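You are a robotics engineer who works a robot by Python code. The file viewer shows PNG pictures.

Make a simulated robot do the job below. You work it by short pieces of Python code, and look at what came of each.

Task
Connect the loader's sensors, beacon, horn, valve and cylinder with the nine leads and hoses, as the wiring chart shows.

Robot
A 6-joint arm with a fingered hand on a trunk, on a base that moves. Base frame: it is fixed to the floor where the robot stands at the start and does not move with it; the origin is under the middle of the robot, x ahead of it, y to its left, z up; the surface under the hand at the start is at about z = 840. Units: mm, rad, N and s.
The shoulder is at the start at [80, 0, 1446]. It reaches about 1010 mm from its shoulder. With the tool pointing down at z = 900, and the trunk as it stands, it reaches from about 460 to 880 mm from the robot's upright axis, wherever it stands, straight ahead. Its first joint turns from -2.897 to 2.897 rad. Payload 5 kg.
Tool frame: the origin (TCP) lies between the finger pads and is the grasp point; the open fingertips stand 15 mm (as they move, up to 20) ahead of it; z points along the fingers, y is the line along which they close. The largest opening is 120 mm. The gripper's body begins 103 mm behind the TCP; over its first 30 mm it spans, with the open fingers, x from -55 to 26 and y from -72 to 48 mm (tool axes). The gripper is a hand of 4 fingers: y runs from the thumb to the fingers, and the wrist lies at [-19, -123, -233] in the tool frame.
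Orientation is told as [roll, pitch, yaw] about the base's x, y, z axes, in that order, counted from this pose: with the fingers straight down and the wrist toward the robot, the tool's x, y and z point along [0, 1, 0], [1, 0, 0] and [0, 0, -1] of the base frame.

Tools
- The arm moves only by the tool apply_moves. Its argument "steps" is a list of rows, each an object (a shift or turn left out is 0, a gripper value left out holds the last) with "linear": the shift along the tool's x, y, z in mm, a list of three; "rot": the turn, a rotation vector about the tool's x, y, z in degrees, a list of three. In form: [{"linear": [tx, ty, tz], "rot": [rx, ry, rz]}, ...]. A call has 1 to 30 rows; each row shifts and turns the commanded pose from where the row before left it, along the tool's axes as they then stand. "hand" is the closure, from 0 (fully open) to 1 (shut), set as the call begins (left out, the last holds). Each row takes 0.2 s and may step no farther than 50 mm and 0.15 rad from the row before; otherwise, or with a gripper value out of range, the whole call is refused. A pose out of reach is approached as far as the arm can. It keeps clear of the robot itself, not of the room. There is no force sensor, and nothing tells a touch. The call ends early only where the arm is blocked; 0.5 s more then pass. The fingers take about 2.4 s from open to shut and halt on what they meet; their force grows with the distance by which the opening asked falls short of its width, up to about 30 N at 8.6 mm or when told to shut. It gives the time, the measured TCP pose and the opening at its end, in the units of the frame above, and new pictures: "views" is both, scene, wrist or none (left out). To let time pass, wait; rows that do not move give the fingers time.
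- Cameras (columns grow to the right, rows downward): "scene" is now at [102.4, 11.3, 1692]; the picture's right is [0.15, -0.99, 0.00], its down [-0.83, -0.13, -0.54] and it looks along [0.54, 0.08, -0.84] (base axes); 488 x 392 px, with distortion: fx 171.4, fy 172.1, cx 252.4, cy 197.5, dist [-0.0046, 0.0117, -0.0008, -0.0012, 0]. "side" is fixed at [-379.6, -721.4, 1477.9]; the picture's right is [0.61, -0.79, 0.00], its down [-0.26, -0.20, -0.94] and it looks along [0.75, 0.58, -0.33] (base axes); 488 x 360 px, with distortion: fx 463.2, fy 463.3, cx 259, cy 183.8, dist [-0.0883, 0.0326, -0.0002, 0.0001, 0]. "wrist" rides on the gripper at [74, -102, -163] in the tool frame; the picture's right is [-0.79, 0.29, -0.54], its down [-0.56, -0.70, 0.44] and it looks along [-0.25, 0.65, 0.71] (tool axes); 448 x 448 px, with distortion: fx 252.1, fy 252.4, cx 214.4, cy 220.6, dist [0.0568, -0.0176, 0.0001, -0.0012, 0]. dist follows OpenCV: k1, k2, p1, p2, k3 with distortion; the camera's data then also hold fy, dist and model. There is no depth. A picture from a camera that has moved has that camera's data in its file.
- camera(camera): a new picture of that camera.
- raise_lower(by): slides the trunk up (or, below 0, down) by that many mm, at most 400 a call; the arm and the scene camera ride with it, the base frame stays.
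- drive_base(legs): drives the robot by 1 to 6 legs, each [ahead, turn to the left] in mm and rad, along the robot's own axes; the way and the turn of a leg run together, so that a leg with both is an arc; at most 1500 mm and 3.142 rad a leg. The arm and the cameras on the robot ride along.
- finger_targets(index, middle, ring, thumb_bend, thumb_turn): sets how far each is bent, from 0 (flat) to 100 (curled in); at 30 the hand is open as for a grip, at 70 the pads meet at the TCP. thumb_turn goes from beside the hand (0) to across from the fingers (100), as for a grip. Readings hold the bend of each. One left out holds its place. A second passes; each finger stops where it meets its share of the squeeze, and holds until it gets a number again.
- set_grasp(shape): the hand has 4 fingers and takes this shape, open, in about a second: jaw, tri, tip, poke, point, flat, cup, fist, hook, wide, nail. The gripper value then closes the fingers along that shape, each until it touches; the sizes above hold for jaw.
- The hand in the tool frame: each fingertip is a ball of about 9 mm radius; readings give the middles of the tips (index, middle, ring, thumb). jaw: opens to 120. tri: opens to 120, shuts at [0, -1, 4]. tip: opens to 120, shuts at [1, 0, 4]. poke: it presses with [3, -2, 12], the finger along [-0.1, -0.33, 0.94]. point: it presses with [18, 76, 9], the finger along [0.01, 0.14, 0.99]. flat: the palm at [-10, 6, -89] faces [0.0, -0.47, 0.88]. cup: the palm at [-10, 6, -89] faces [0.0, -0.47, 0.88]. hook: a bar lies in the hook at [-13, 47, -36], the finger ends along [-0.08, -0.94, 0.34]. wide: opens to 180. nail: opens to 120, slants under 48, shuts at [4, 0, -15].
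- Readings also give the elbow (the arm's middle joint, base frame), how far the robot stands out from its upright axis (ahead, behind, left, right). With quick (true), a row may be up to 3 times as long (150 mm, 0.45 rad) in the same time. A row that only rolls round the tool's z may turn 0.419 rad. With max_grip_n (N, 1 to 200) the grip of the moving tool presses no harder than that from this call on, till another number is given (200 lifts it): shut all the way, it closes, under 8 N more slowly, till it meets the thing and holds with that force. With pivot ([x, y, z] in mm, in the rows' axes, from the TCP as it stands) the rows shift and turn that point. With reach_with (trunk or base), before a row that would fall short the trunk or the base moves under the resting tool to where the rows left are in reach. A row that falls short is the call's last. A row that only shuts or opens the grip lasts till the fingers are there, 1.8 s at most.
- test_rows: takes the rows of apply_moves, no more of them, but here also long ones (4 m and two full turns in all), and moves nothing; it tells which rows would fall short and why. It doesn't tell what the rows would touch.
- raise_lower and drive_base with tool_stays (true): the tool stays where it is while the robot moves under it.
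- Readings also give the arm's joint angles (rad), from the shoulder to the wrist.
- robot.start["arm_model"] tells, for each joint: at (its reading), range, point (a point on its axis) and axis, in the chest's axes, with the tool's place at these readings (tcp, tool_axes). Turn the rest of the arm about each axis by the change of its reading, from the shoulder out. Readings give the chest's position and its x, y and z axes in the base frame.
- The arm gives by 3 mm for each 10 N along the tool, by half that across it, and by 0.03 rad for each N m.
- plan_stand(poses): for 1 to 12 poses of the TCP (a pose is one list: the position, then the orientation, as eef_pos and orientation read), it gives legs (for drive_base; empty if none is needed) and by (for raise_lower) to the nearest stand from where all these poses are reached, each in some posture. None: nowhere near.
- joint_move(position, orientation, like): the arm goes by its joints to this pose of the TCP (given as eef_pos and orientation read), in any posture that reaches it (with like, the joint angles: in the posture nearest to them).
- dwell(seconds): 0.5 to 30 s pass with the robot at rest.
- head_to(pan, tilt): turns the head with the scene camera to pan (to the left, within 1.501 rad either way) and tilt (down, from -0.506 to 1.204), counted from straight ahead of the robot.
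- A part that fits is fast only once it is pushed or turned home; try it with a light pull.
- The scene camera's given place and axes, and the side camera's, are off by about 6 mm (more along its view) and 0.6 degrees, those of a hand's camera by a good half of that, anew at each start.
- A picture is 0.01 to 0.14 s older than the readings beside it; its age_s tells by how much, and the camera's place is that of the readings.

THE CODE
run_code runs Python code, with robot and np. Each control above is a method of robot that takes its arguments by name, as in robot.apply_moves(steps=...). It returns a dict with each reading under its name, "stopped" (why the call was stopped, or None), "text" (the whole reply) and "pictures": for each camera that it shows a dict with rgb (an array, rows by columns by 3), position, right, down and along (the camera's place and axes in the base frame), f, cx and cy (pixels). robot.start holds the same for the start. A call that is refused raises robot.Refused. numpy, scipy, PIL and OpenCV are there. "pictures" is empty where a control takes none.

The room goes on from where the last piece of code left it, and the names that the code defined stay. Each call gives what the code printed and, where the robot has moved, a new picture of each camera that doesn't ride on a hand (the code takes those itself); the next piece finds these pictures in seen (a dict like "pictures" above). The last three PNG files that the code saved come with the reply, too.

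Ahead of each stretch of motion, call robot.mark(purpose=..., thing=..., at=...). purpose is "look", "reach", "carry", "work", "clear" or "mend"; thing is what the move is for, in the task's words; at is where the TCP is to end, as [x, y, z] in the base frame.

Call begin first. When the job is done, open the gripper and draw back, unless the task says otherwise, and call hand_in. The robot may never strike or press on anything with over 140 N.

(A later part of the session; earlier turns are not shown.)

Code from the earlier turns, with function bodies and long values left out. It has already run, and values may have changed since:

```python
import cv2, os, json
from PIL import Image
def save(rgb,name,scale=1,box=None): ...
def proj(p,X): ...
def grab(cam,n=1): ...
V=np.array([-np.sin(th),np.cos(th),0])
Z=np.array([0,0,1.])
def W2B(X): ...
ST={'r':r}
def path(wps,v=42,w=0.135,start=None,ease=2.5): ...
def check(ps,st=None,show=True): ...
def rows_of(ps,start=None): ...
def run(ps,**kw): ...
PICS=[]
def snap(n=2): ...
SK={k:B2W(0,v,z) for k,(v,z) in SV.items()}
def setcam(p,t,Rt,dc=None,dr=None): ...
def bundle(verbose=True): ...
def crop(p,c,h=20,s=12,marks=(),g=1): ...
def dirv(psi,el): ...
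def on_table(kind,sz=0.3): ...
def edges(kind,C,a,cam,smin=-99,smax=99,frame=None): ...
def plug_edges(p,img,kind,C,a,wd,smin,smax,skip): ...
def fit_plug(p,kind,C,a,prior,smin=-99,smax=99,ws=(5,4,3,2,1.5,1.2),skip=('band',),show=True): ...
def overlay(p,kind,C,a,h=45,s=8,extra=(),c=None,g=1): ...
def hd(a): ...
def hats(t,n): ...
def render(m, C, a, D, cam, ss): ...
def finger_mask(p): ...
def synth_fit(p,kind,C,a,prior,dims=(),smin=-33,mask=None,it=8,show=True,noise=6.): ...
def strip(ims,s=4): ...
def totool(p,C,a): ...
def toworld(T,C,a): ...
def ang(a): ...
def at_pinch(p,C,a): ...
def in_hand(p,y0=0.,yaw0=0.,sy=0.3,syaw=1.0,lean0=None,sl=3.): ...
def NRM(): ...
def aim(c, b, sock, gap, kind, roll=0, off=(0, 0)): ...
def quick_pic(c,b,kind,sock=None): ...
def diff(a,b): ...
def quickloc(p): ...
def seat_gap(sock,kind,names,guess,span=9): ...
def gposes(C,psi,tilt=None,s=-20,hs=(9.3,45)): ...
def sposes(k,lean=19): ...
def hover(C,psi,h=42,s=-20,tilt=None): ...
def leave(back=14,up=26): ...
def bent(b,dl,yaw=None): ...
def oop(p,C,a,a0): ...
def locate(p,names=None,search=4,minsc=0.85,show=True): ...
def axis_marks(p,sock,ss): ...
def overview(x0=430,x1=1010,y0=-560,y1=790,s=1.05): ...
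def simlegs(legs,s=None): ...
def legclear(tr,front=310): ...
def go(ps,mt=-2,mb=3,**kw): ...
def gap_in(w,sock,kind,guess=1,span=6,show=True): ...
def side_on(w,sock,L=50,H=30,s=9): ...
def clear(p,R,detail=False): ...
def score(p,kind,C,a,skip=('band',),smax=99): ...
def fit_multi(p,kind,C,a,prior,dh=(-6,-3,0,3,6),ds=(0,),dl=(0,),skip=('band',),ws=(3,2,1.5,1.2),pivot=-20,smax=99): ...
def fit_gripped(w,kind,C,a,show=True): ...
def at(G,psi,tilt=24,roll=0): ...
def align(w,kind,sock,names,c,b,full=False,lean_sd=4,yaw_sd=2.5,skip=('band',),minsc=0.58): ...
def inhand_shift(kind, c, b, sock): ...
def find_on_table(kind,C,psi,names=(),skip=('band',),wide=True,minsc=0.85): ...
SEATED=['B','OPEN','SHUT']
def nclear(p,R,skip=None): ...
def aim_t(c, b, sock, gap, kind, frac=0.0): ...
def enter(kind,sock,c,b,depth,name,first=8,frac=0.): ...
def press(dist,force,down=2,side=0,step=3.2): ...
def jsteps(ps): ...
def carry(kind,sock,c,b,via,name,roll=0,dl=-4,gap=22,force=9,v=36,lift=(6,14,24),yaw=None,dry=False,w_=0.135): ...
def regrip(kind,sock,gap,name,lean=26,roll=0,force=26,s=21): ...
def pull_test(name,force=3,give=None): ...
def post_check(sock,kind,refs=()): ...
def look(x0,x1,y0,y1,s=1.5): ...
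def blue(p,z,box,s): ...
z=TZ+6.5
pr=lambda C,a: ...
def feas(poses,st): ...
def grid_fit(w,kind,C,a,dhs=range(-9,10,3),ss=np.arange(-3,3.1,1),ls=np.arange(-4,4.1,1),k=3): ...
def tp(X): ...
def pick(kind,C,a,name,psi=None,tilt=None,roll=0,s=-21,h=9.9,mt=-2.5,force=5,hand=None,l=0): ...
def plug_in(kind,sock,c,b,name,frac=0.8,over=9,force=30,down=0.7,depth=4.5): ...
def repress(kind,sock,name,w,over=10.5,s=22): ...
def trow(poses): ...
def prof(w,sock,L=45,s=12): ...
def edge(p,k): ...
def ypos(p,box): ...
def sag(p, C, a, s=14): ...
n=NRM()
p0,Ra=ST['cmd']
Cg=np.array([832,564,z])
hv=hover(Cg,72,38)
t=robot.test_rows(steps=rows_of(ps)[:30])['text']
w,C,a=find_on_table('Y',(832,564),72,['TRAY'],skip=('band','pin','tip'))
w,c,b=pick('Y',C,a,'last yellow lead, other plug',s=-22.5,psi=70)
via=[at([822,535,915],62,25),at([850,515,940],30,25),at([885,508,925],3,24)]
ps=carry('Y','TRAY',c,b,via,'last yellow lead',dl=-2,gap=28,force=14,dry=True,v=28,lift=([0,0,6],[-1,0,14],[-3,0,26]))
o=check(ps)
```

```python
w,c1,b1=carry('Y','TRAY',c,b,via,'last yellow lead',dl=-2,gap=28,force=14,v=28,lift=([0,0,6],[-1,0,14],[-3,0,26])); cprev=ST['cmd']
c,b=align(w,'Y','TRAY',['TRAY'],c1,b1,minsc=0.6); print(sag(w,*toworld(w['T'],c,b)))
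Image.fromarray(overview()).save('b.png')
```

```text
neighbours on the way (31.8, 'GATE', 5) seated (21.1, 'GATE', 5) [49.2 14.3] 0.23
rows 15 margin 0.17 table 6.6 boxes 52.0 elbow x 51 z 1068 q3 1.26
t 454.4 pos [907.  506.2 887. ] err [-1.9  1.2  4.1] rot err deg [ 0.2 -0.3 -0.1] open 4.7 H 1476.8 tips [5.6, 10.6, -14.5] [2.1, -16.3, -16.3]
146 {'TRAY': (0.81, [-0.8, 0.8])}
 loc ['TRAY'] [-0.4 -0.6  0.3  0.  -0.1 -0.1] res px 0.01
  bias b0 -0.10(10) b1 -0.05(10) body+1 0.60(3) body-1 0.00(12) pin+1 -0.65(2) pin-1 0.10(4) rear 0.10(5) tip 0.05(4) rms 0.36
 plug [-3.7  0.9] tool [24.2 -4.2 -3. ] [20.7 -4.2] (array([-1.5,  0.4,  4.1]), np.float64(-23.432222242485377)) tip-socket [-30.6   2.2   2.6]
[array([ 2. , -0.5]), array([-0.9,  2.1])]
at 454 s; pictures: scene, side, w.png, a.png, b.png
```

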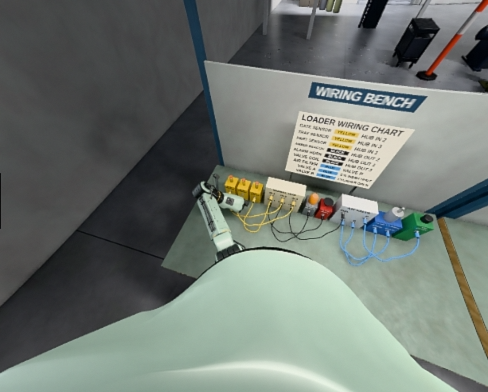

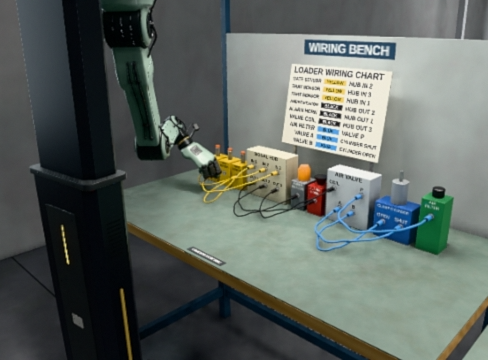

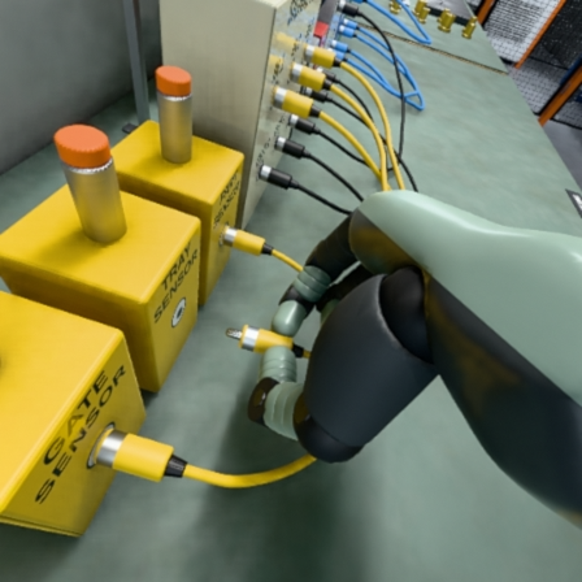

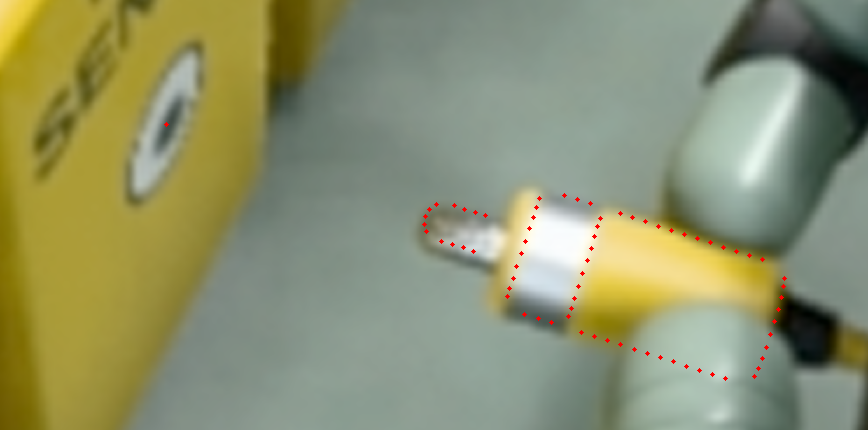

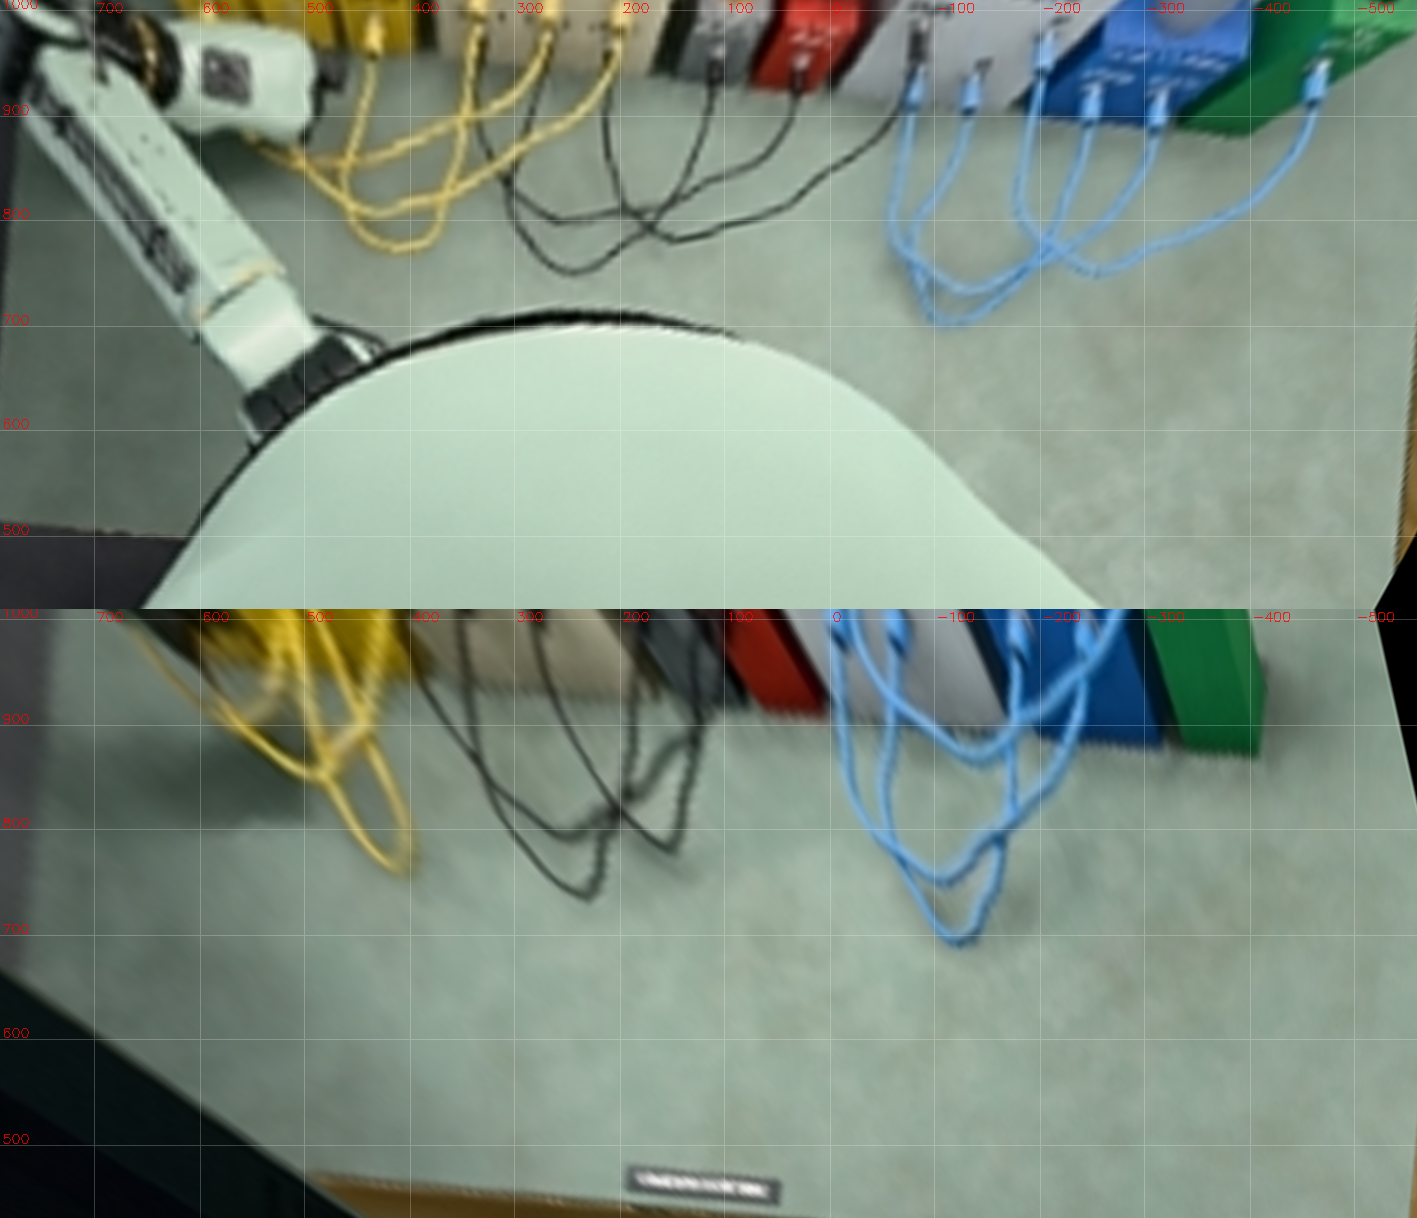

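```python
b_=bent(b,1.6); c=c+23.4*(b_-b)+np.array([0,-0.1,0.1]); b=b_
ST['cmd']=(0.5*(w['T'][0]+cprev[0]),w['T'][1])
robot.mark(purpose='work',thing='last yellow lead',at=aim_t(c,b,'TRAY',-9.7,'Y',0.8)[0].tolist())
t5=aim_t(c,b,'TRAY',4,'Y',0.8); go(path([t5],v=10))
w=snap(); locate(w,['TRAY'],search=3,minsc=0.55); quickloc(w); w['mask']=finger_mask(w)
C_,a_=toworld(w['T'],c,b); print('tip',W2B(C_+9.7*a_)-W2B(SK['TRAY']),hd(a_),sag(w,C_,a_))
Image.fromarray(overlay(w,'Y',C_,a_,36,9,[tuple(proj(w,SK['TRAY'])[0])],g=0.9)).save('a.png')
```

```text
rows 5 margin 0.17 table 49.8 boxes 28.0 elbow x 232 z 1112 q3 1.17
t 455.7 pos [932.9 504.6 882.6] err [ 0.3  2.  -1. ] rot err deg [0.1 0.2 0.4] open 5.3 H 1476.8 tips [5.7, 11.2, -14.1] [2.1, -16.3, -16.3]
147 {'TRAY': (0.69, [-0.9, 2.0])}
 loc ['TRAY'] [-0.3 -1.5  0.7  0.  -0.1 -0.1] res px 0.03
tip [-4.5  0.6 -0.4] [-4.8 -0.4] [array([-0.6,  0.1]), array([-3.7,  1.7])]
at 456 s; pictures: scene, side, a.png
```

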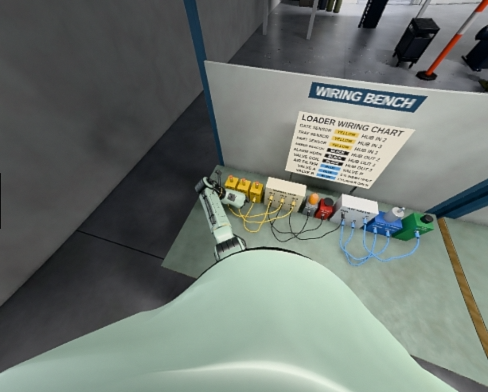

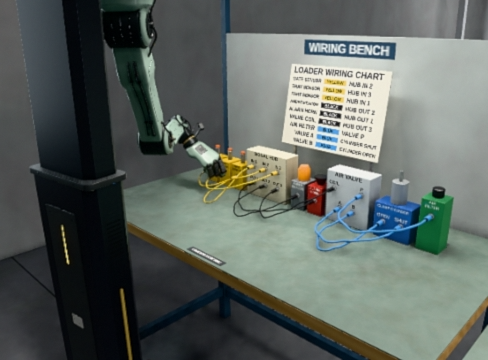

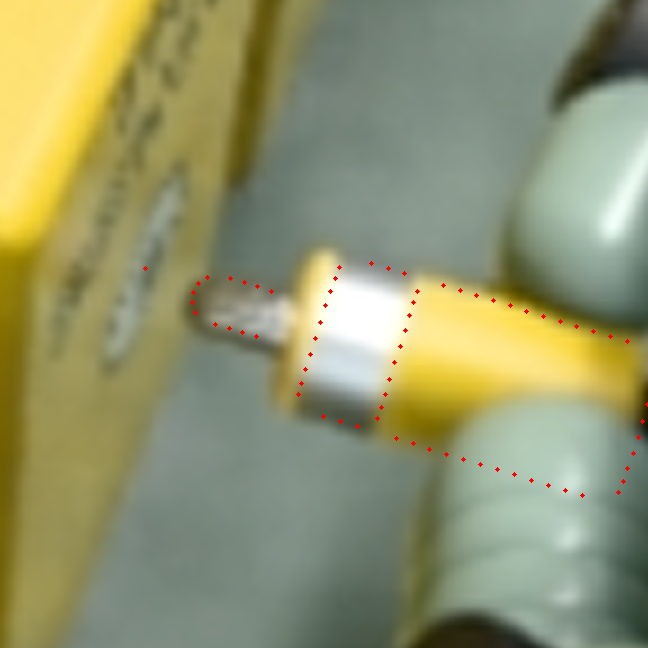

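```python
p0,Ra=ST['cmd']; sh=-1.4*V+0.2*Z
go([(p0+1.5*n+sh,Ra),(p0+4.5*n+sh,Ra),(p0+7.3*n+sh,Ra),(p0+8.3*n+sh,Ra)])
w,g,s,gap,i1=inhand_shift('Y',c,b,'TRAY'); ims=[i1]
if gap<7.9 and g<2.5:
    p0,Ra=ST['cmd']; dist=gap+10; ks=list(np.arange(1,dist-1,2.5))+[dist-0.5,dist]
    go([(p0+k*n+min(1,k/7)*(2.2*Z-0.5*V),Ra) for k in ks],hand=1.0,max_grip_n=30,mb=-6)
    w,g,s,gap,i2=inhand_shift('Y',c,b,'TRAY'); ims.append(i2); print(edge(w,'TRAY'),edge(w,'GATE'),edge(w,'PART'))
Image.fromarray(np.hstack(ims)).save('a.png'); Image.fromarray(np.vstack([side_on(w,'TRAY',50,30,10),side_on(w,'GATE',50,30,10)])).save('b.png')
```

```text
rows 4 margin 0.20 table 50.0 boxes 19.7 elbow x 250 z 1122 q3 1.15
t 457.0 pos [939.9 502.4 884. ] err [-0.8  2.   0.2] rot err deg [0.1 0.2 0.2] open 5.3 H 1476.8 tips [5.3, 10.1, -13.8] [2.1, -16.3, -16.3]
 loc [] [0. 0. 0. 0. 0. 0.] res px 0.00
 slid 0.8 (support 15) face-socket [-7.6  0.5  0.1] chest 0.0002
rows 9 margin 0.22 table 50.3 boxes 2.1 elbow x 257 z 1126 q3 1.08
t 459.0 pos [950.7 501.  885.5] err [-7.5  2.8 -0.5] rot err deg [-0.1  0.1  0.1] open 3.9 H 1477.1 tips [5.3, 10.1, -13.8] [-0.9, -14.8, -17.3]
 loc [] [0. 0. 0. 0. 0. 0.] res px 0.00
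 slid 3.8 (support 13) face-socket [ 0.3 -0.1  1. ] chest 0.002
(np.float64(8.17), np.float64(30.17)) (np.float64(8.42), np.float64(30.17)) (np.float64(8.92), np.float64(24.17))
at 459 s; pictures: scene, side, a.png, b.png
```

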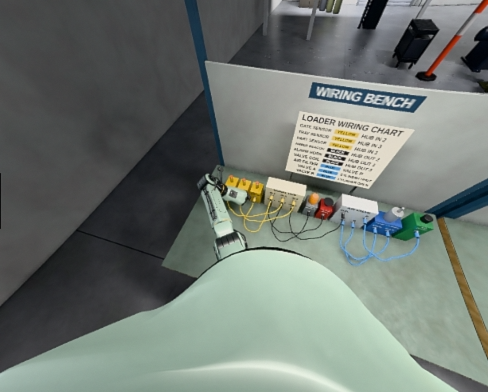

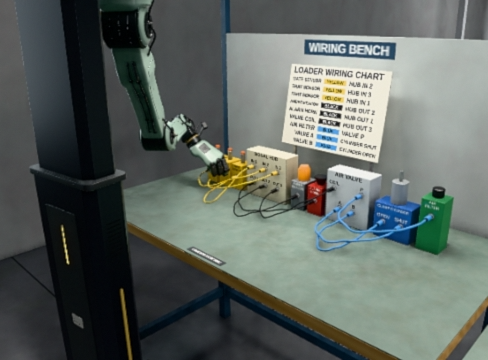

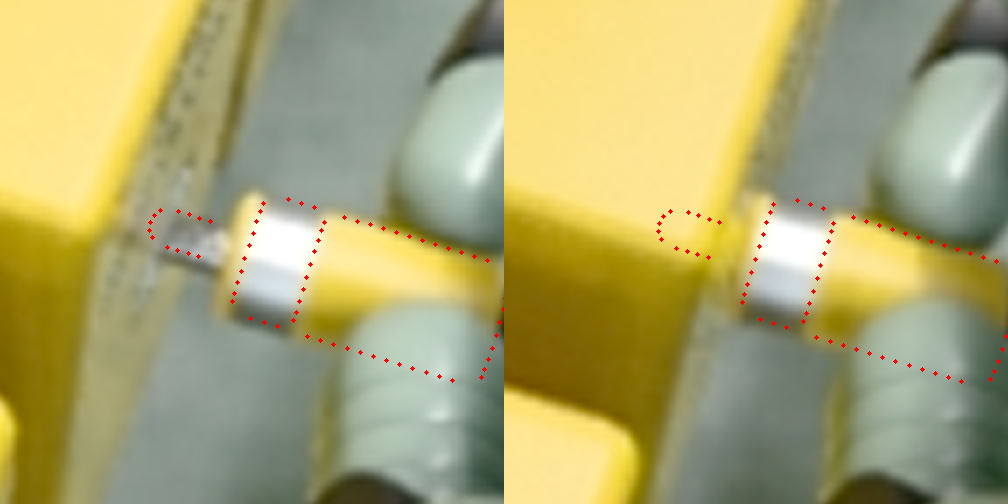

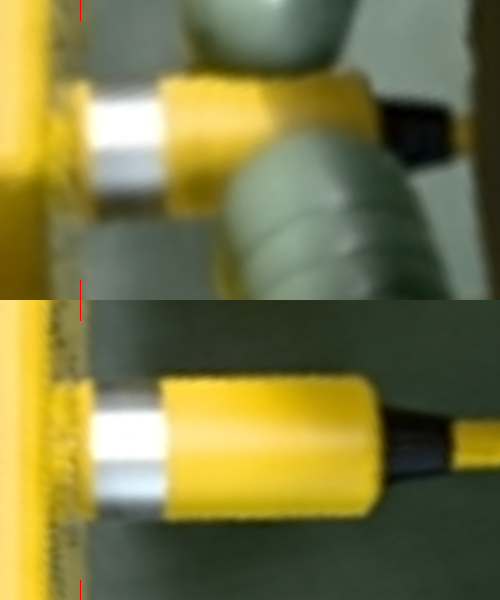

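```python
pull_test('last yellow lead',give=7.5); w=post_check('TRAY','Y',[('GATE','Y'),('PART','Y')]); ST['cmd']=w['T']
print(edge(w,'TRAY'),edge(w,'GATE')); Image.fromarray(np.vstack([side_on(w,'TRAY',50,30,10),side_on(w,'GATE',50,30,10)])).save('b.png')
SEATED.append('TRAY')
fin=at([815,585,1050],28,34)
ps=[ST['cmd']]*2+path([leave(14,24),at([875,535,985],8,28),fin],v=36)
o=check(ps); print(o[:,0].round(2).tolist(),o[:,3].round()); print(min(nclear(*x) for x in ps[2:])); print(trow(ps)[:80])
```

```text
t 460.5 pos [947.4 500.9 885.9] err [ 1.2  1.6 -0.1] rot err deg [ 0.2  0.1 -0.1] open 4.4 H 1477.7 tips [6.1, 9.5, -13.4] [2.1, -17.4, -16.5]
 chest -0.0003
 loc [] [0. 0. 0. 0. 0. 0.] res px 0.00
  TRAY face-socket [-0.9 -0.5  0. ]
 pinch (array([-2.2,  1. ,  5.6]), np.float64(-22.02551743025667))
  GATE face-socket [-0.9  0.2  0.1]
  PART face-socket [-0.7  0.7  0. ]
(np.float64(9.5), np.float64(31.33)) (np.float64(9.33), np.float64(31.25))
rows 11 margin 0.13 table 51.7 boxes 14.0 elbow x 123 z 1075 q3 1.13
[0.22, 0.22, 0.18, 0.14, 0.13, 0.14, 0.16, 0.17, 0.19, 0.21, 0.21] [260. 260. 254. 237. 207. 183. 162. 145. 133. 126. 123.]
(6.4, 'TRAY', 4)
every row is in reach | fingertips at the last pose, as now bent (base frame): [
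at 460 s; pictures: scene, side, b.png
```

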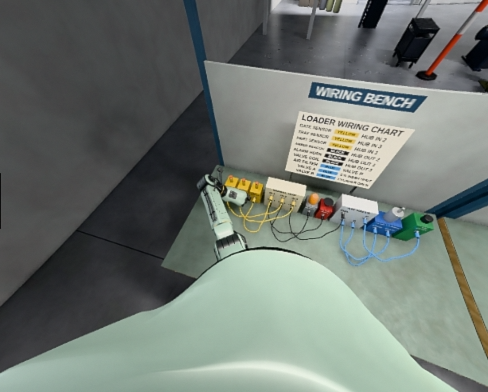

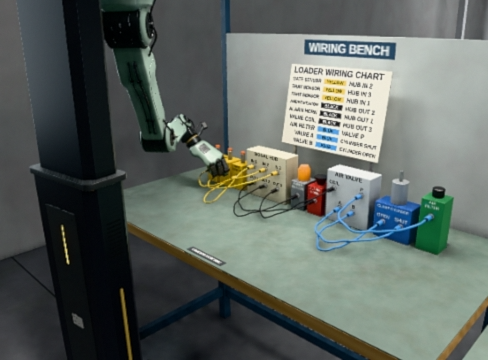

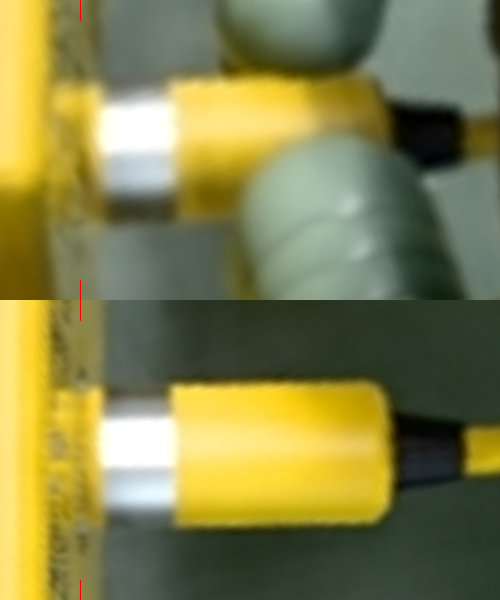

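```python
robot.mark(purpose='clear',thing='last yellow lead',at=fin[0].tolist())
go(ps[:6],hand=0.8,max_grip_n=5,mb=2)
go(ps[6:]+[ps[-1]]*2,hand=0.0)
w=snap(); save(w['rgb'],'w.png',2)
d,_=grab('side',3); save(d['rgb'],'a.png',5,(185,135,465,265))
s_,_=grab('scene',3); save(s_['rgb'],'b.png',5.5,(205,80,455,285))
```

```text
rows 6 margin 0.13 table 51.7 boxes 14.0 elbow x 183 z 1092 q3 1.13
t 463.0 pos [888.1 527.1 960.8] err [ 0.  -0.8  0.8] rot err deg [ 0.1 -0.   0.2] open 24.9 H 1477.5 tips [3.7, 21.3, -15.4] [2.9, -22.1, -16.7]
rows 7 margin 0.16 table 145.8 boxes 105.6 elbow x 123 z 1074 q3 1.77
t 464.8 pos [ 820.5  586.3 1035.8] err [ 0.  -0.5  0.7] rot err deg [-0.1  0.4  0.1] open 110.8 H 1477.5 tips [-0.6, 64.8, 4.5] [-0.4, -70.0, 2.1]
at 465 s; pictures: scene, side, w.png, a.png, b.png
```

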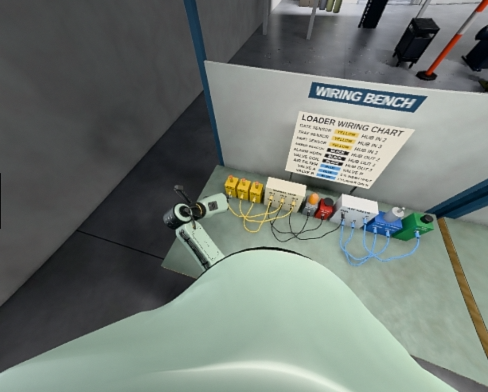

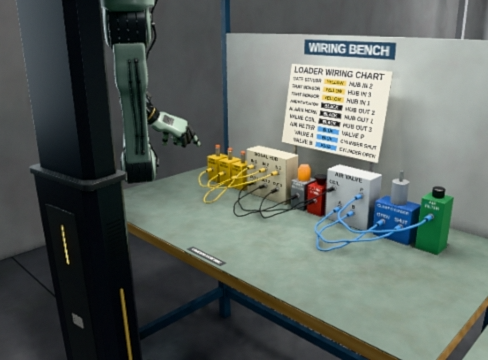

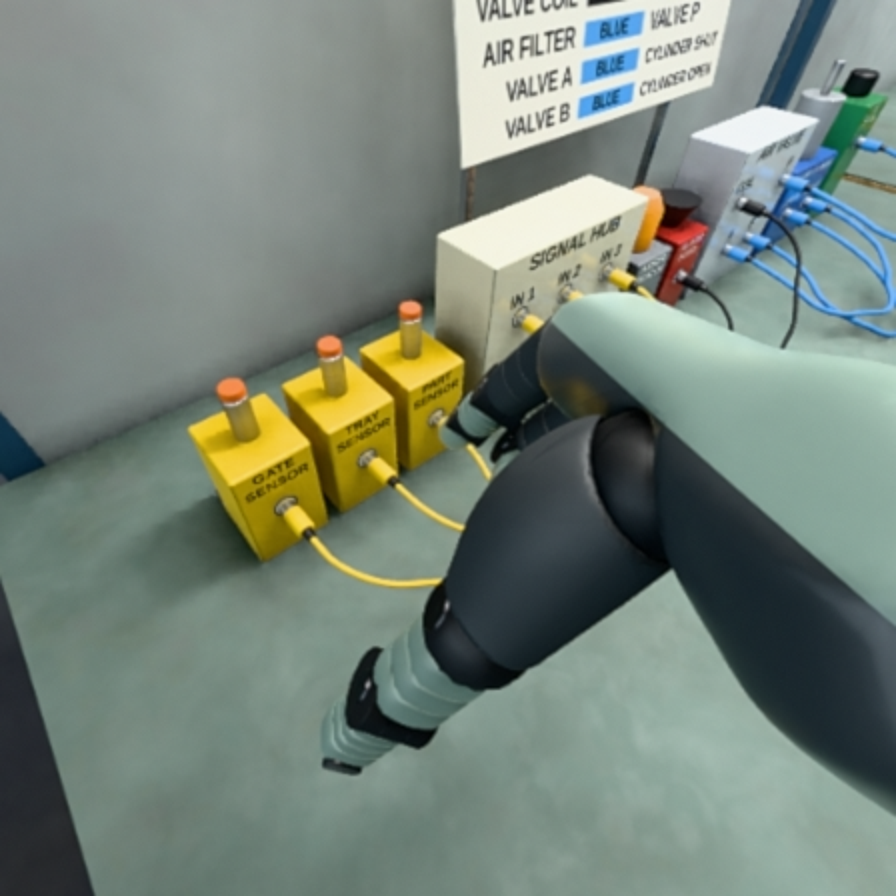

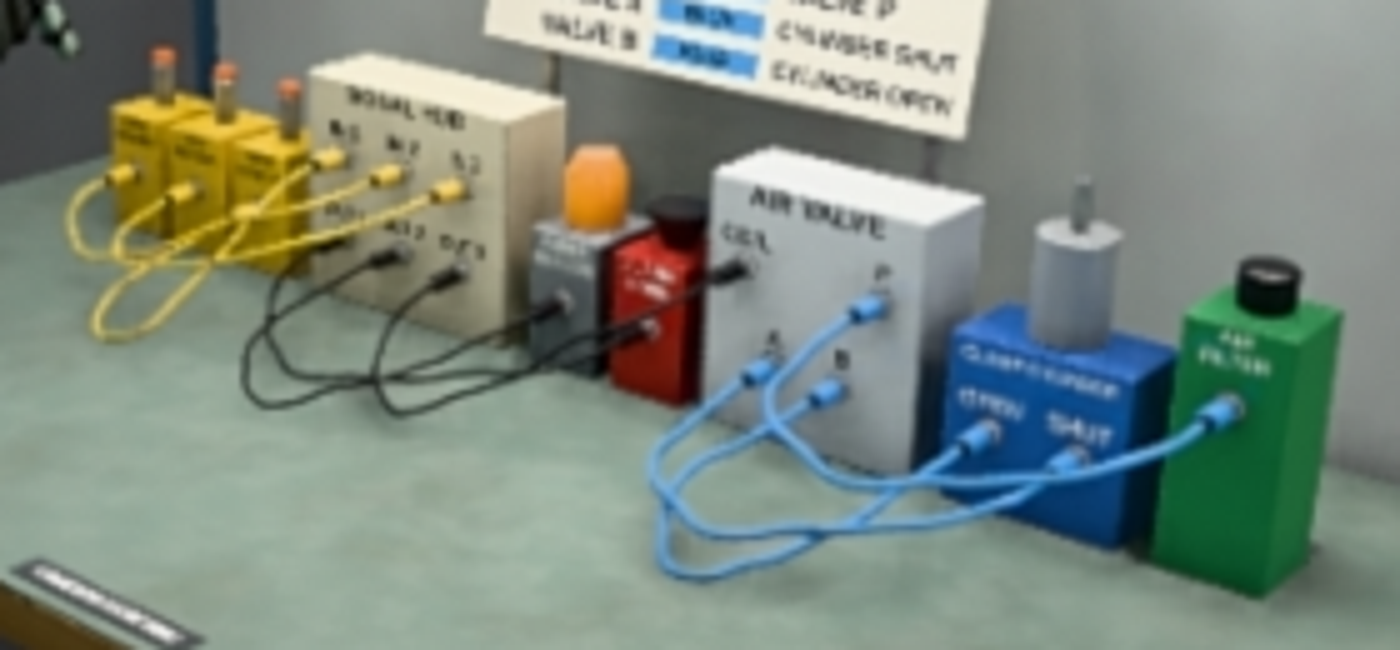

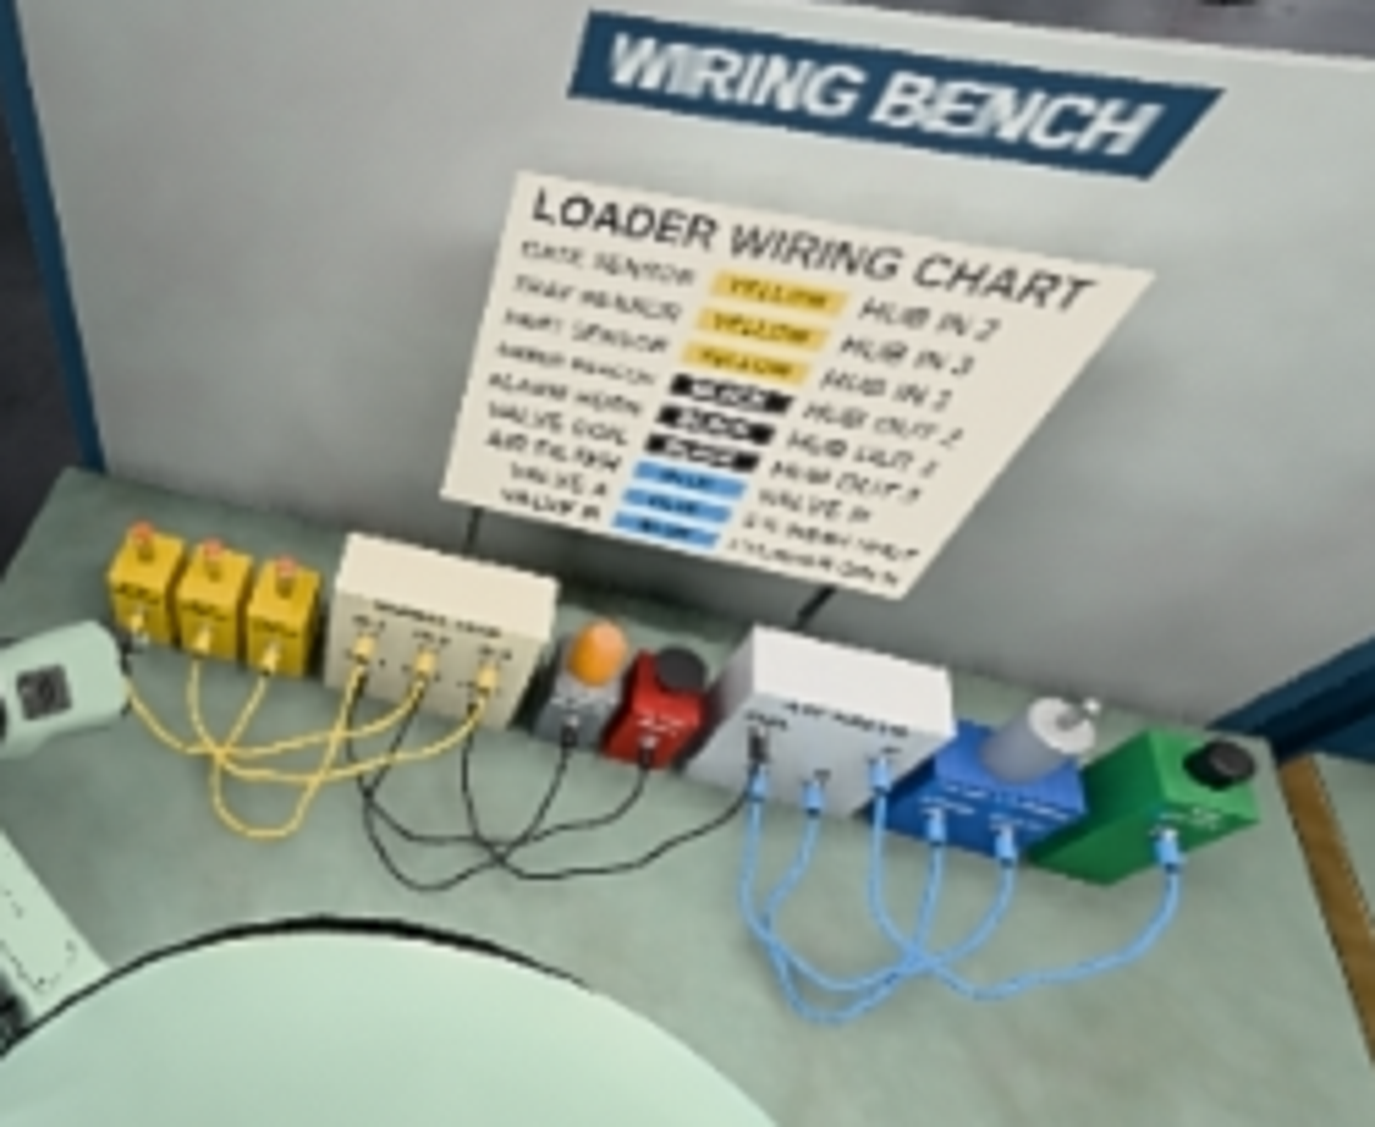

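```python
print(len(PICS))
sel=[('GATE',150,'Y'),('TRAY',150,'Y'),('PART',146,'Y'),('IN1',147,'Y'),('IN2',147,'Y'),('IN3',147,'Y'),('OUT1',147,'K'),('OUT2',147,'K'),('OUT3',139,'K'),('BEACON',138,'K'),('HORN',138,'K'),('COIL',138,'K'),('A',138,'B'),('B',138,'B'),('P',138,'B'),('OPEN',138,'B'),('SHUT',138,'B'),('FILTER',138,'B')]
ims=[]
for k,i,kd in sel:
    p=PICS[i]
    if 'T' not in p: quickloc(p)
    try:
        Cc,ac=gap_in(p,k,kd,0,3,show=False); g=(SK[k]-Cc)@NRM()
    except Exception as e: g=np.nan
    im=np.ascontiguousarray(side_on(p,k,50,26,5)); cv2.putText(im,'%s %.1f'%(k,g),(50,16),0,0.55,(255,0,0),1); ims.append(im); print(k,i,round(float(g),1),end='; ')
Image.fromarray(np.vstack([np.hstack(ims[j:j+6]) for j in (0,6,12)])).save('a.png')
```

```text
152
GATE 150 0.9; TRAY 150 0.9; PART 146 1.1; IN1 147 0.6; IN2 147 0.4; IN3 147 0.4; OUT1 147 0.6; OUT2 147 0.2; OUT3 139 1.3; BEACON 138 0.8; HORN 138 0.8; COIL 138 0.7; A 138 0.5; B 138 0.4; P 138 0.3; OPEN 138 0.1; SHUT 138 -0.1; FILTER 138 0.1;
at 465 s; pictures: a.png
```

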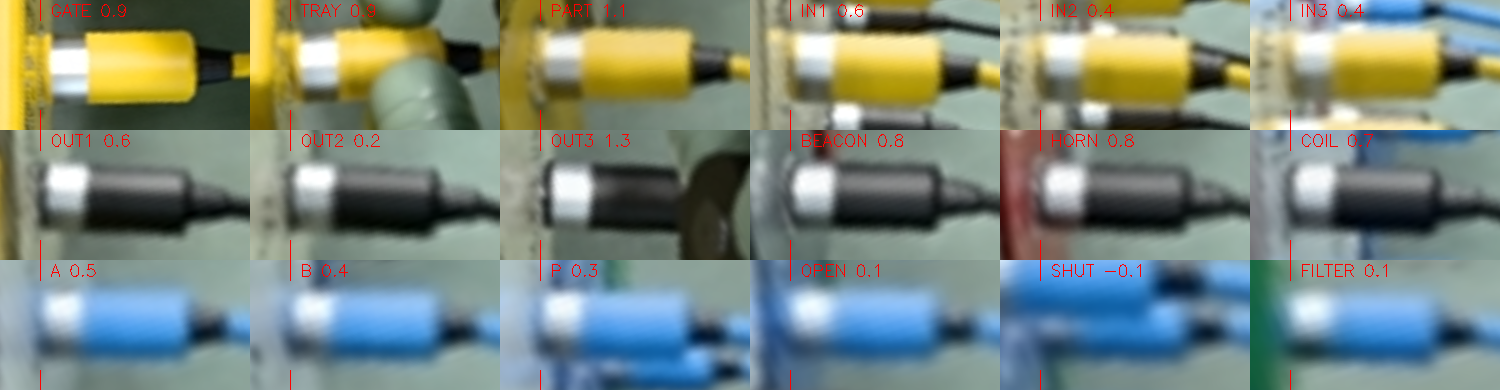

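```python
rows=[]
for i in (108,109,110,113,114,126,127,128,129,138,139,140,141,142,146,147,148,149,150):
    p=PICS[i]
    if 'T' not in p: continue
    o=[]
    for k in ('OUT1','OUT2','OUT3','BEACON','HORN','COIL'):
        try:
            uv=proj(p,SK[k]-10*NRM())[0]
            if not(8<uv[0]<440 and 8<uv[1]<440) or (SK[k]-p['position'])@NRM()<2: o.append(None); continue
            Cc,ac=gap_in(p,k,'K',0,3,show=False); sc=score(p,'K',Cc,ac,('band','pin','tip'),0); o.append((round(float((SK[k]-Cc)@NRM()),1),int(sc)))
        except Exception as e: o.append(None)
    print(i,round(float((SK['OUT3']-p['position'])@NRM()),0),o)
Image.fromarray(np.vstack([np.hstack([side_on(PICS[i],k,34,22,11) for k in ('OUT2','OUT3','BEACON')]) for i in (126,127,139,140)])).save('a.png')
```

```text
108 16.0 [None, (1.5, 18), (2.1, 28), (1.0, 32), (0.8, 40), (0.6, 40)]
109 16.0 [None, (1.5, 28), (2.0, 25), (1.0, 32), (0.8, 39), (0.7, 40)]
110 21.0 [None, (0.9, 27), (1.0, 20), (0.6, 34), (0.4, 37), (0.6, 38)]
113 64.0 [(1.1, 46), (0.5, 42), (1.0, 44), (0.3, 41), (-0.0, 35), (0.1, 32)]
114 28.0 [(0.3, 30), (-0.2, 31), (0.1, 35), (-0.4, 40), (-0.7, 37), (-0.7, 35)]
126 63.0 [(1.1, 38), (0.7, 44), (1.2, 45), (0.5, 43), (0.4, 39), (0.5, 39)]
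127 29.0 [(1.2, 31), (1.0, 14), (1.4, 30), (0.9, 45), (0.8, 39), (1.1, 35)]
128 17.0 [(1.0, 32), (0.5, 13), (0.8, 19), (0.2, 33), (0.1, 40), (-0.2, 32)]
129 21.0 [(1.1, 31), (0.7, 13), (-0.2, 0), (0.5, 37), (0.2, 38), (0.4, 34)]
138 50.0 [None, (0.9, 36), (1.3, 46), (0.8, 47), (0.8, 43), (0.7, 34)]
139 14.0 [None, (0.9, 39), (1.3, 37), (0.8, 39), (0.9, 43), (1.0, 35)]
140 12.0 [None, (0.3, 23), (0.5, 12), (-0.2, 22), (-0.3, 31), (-0.2, 34)]
141 9.0 [None, (0.1, 23), (0.4, 33), (-0.1, 30), (-0.2, 38), (-0.2, 37)]
142 -2.0 [None, None, None, None, None, None]
146 51.0 [(0.9, 39), (0.4, 40), (0.9, 34), (-0.0, 31), (0.3, 13), None]
147 24.0 [(0.6, 39), (0.2, 42), (0.5, 34), (-0.1, 28), (0.0, 10), None]
148 17.0 [(0.5, 39), (0.2, 43), (0.5, 34), (-0.0, 29), (-0.5, 1), None]
149 6.0 [(-0.2, 40), (-0.6, 42), (-0.1, 32), (-0.6, 29), (0.1, 7), (-0.6, 33)]
150 9.0 [(0.5, 40), (0.1, 43), (0.3, 31), (-0.3, 30), (-0.1, 12), (-0.4, 32)]
at 465 s; pictures: a.png
```

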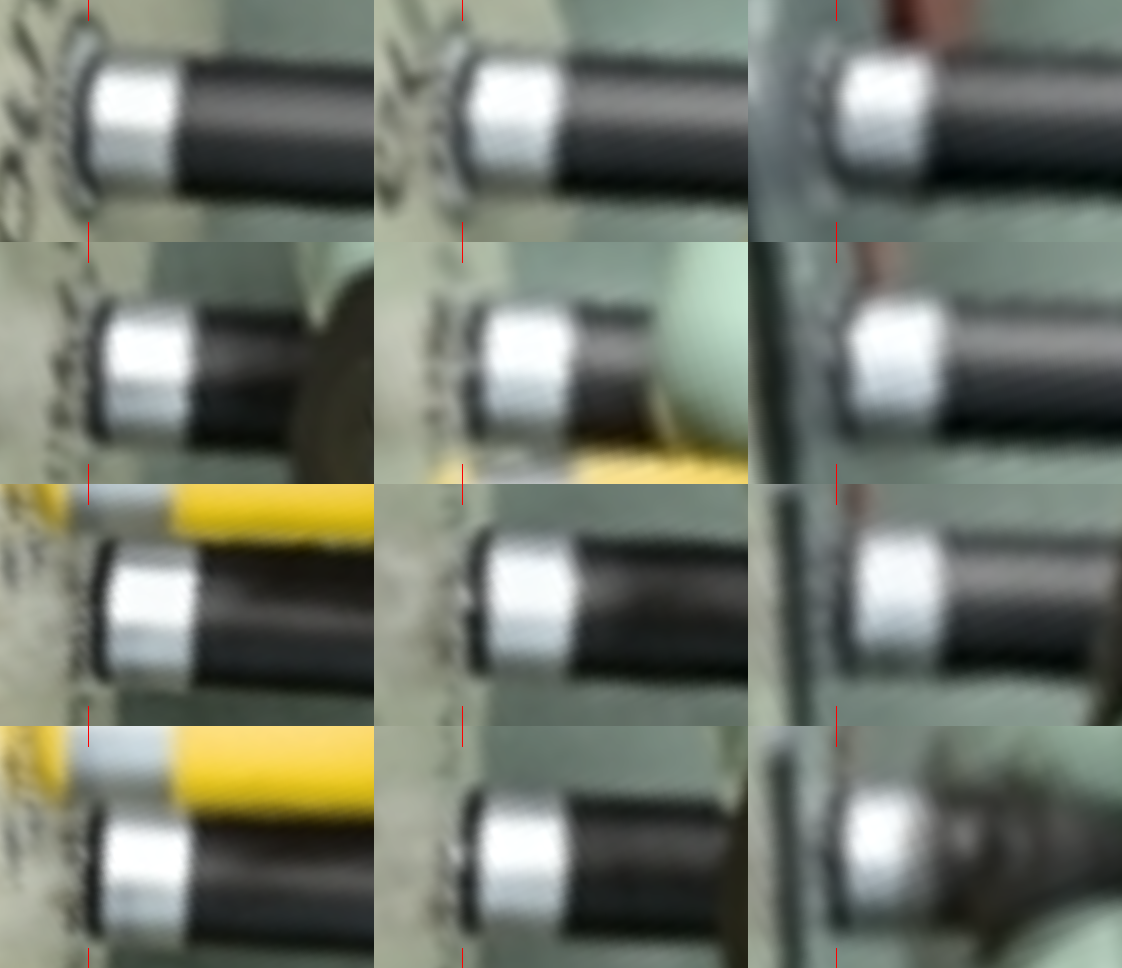

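Request:
hand_in()

```text
Handed in.
```

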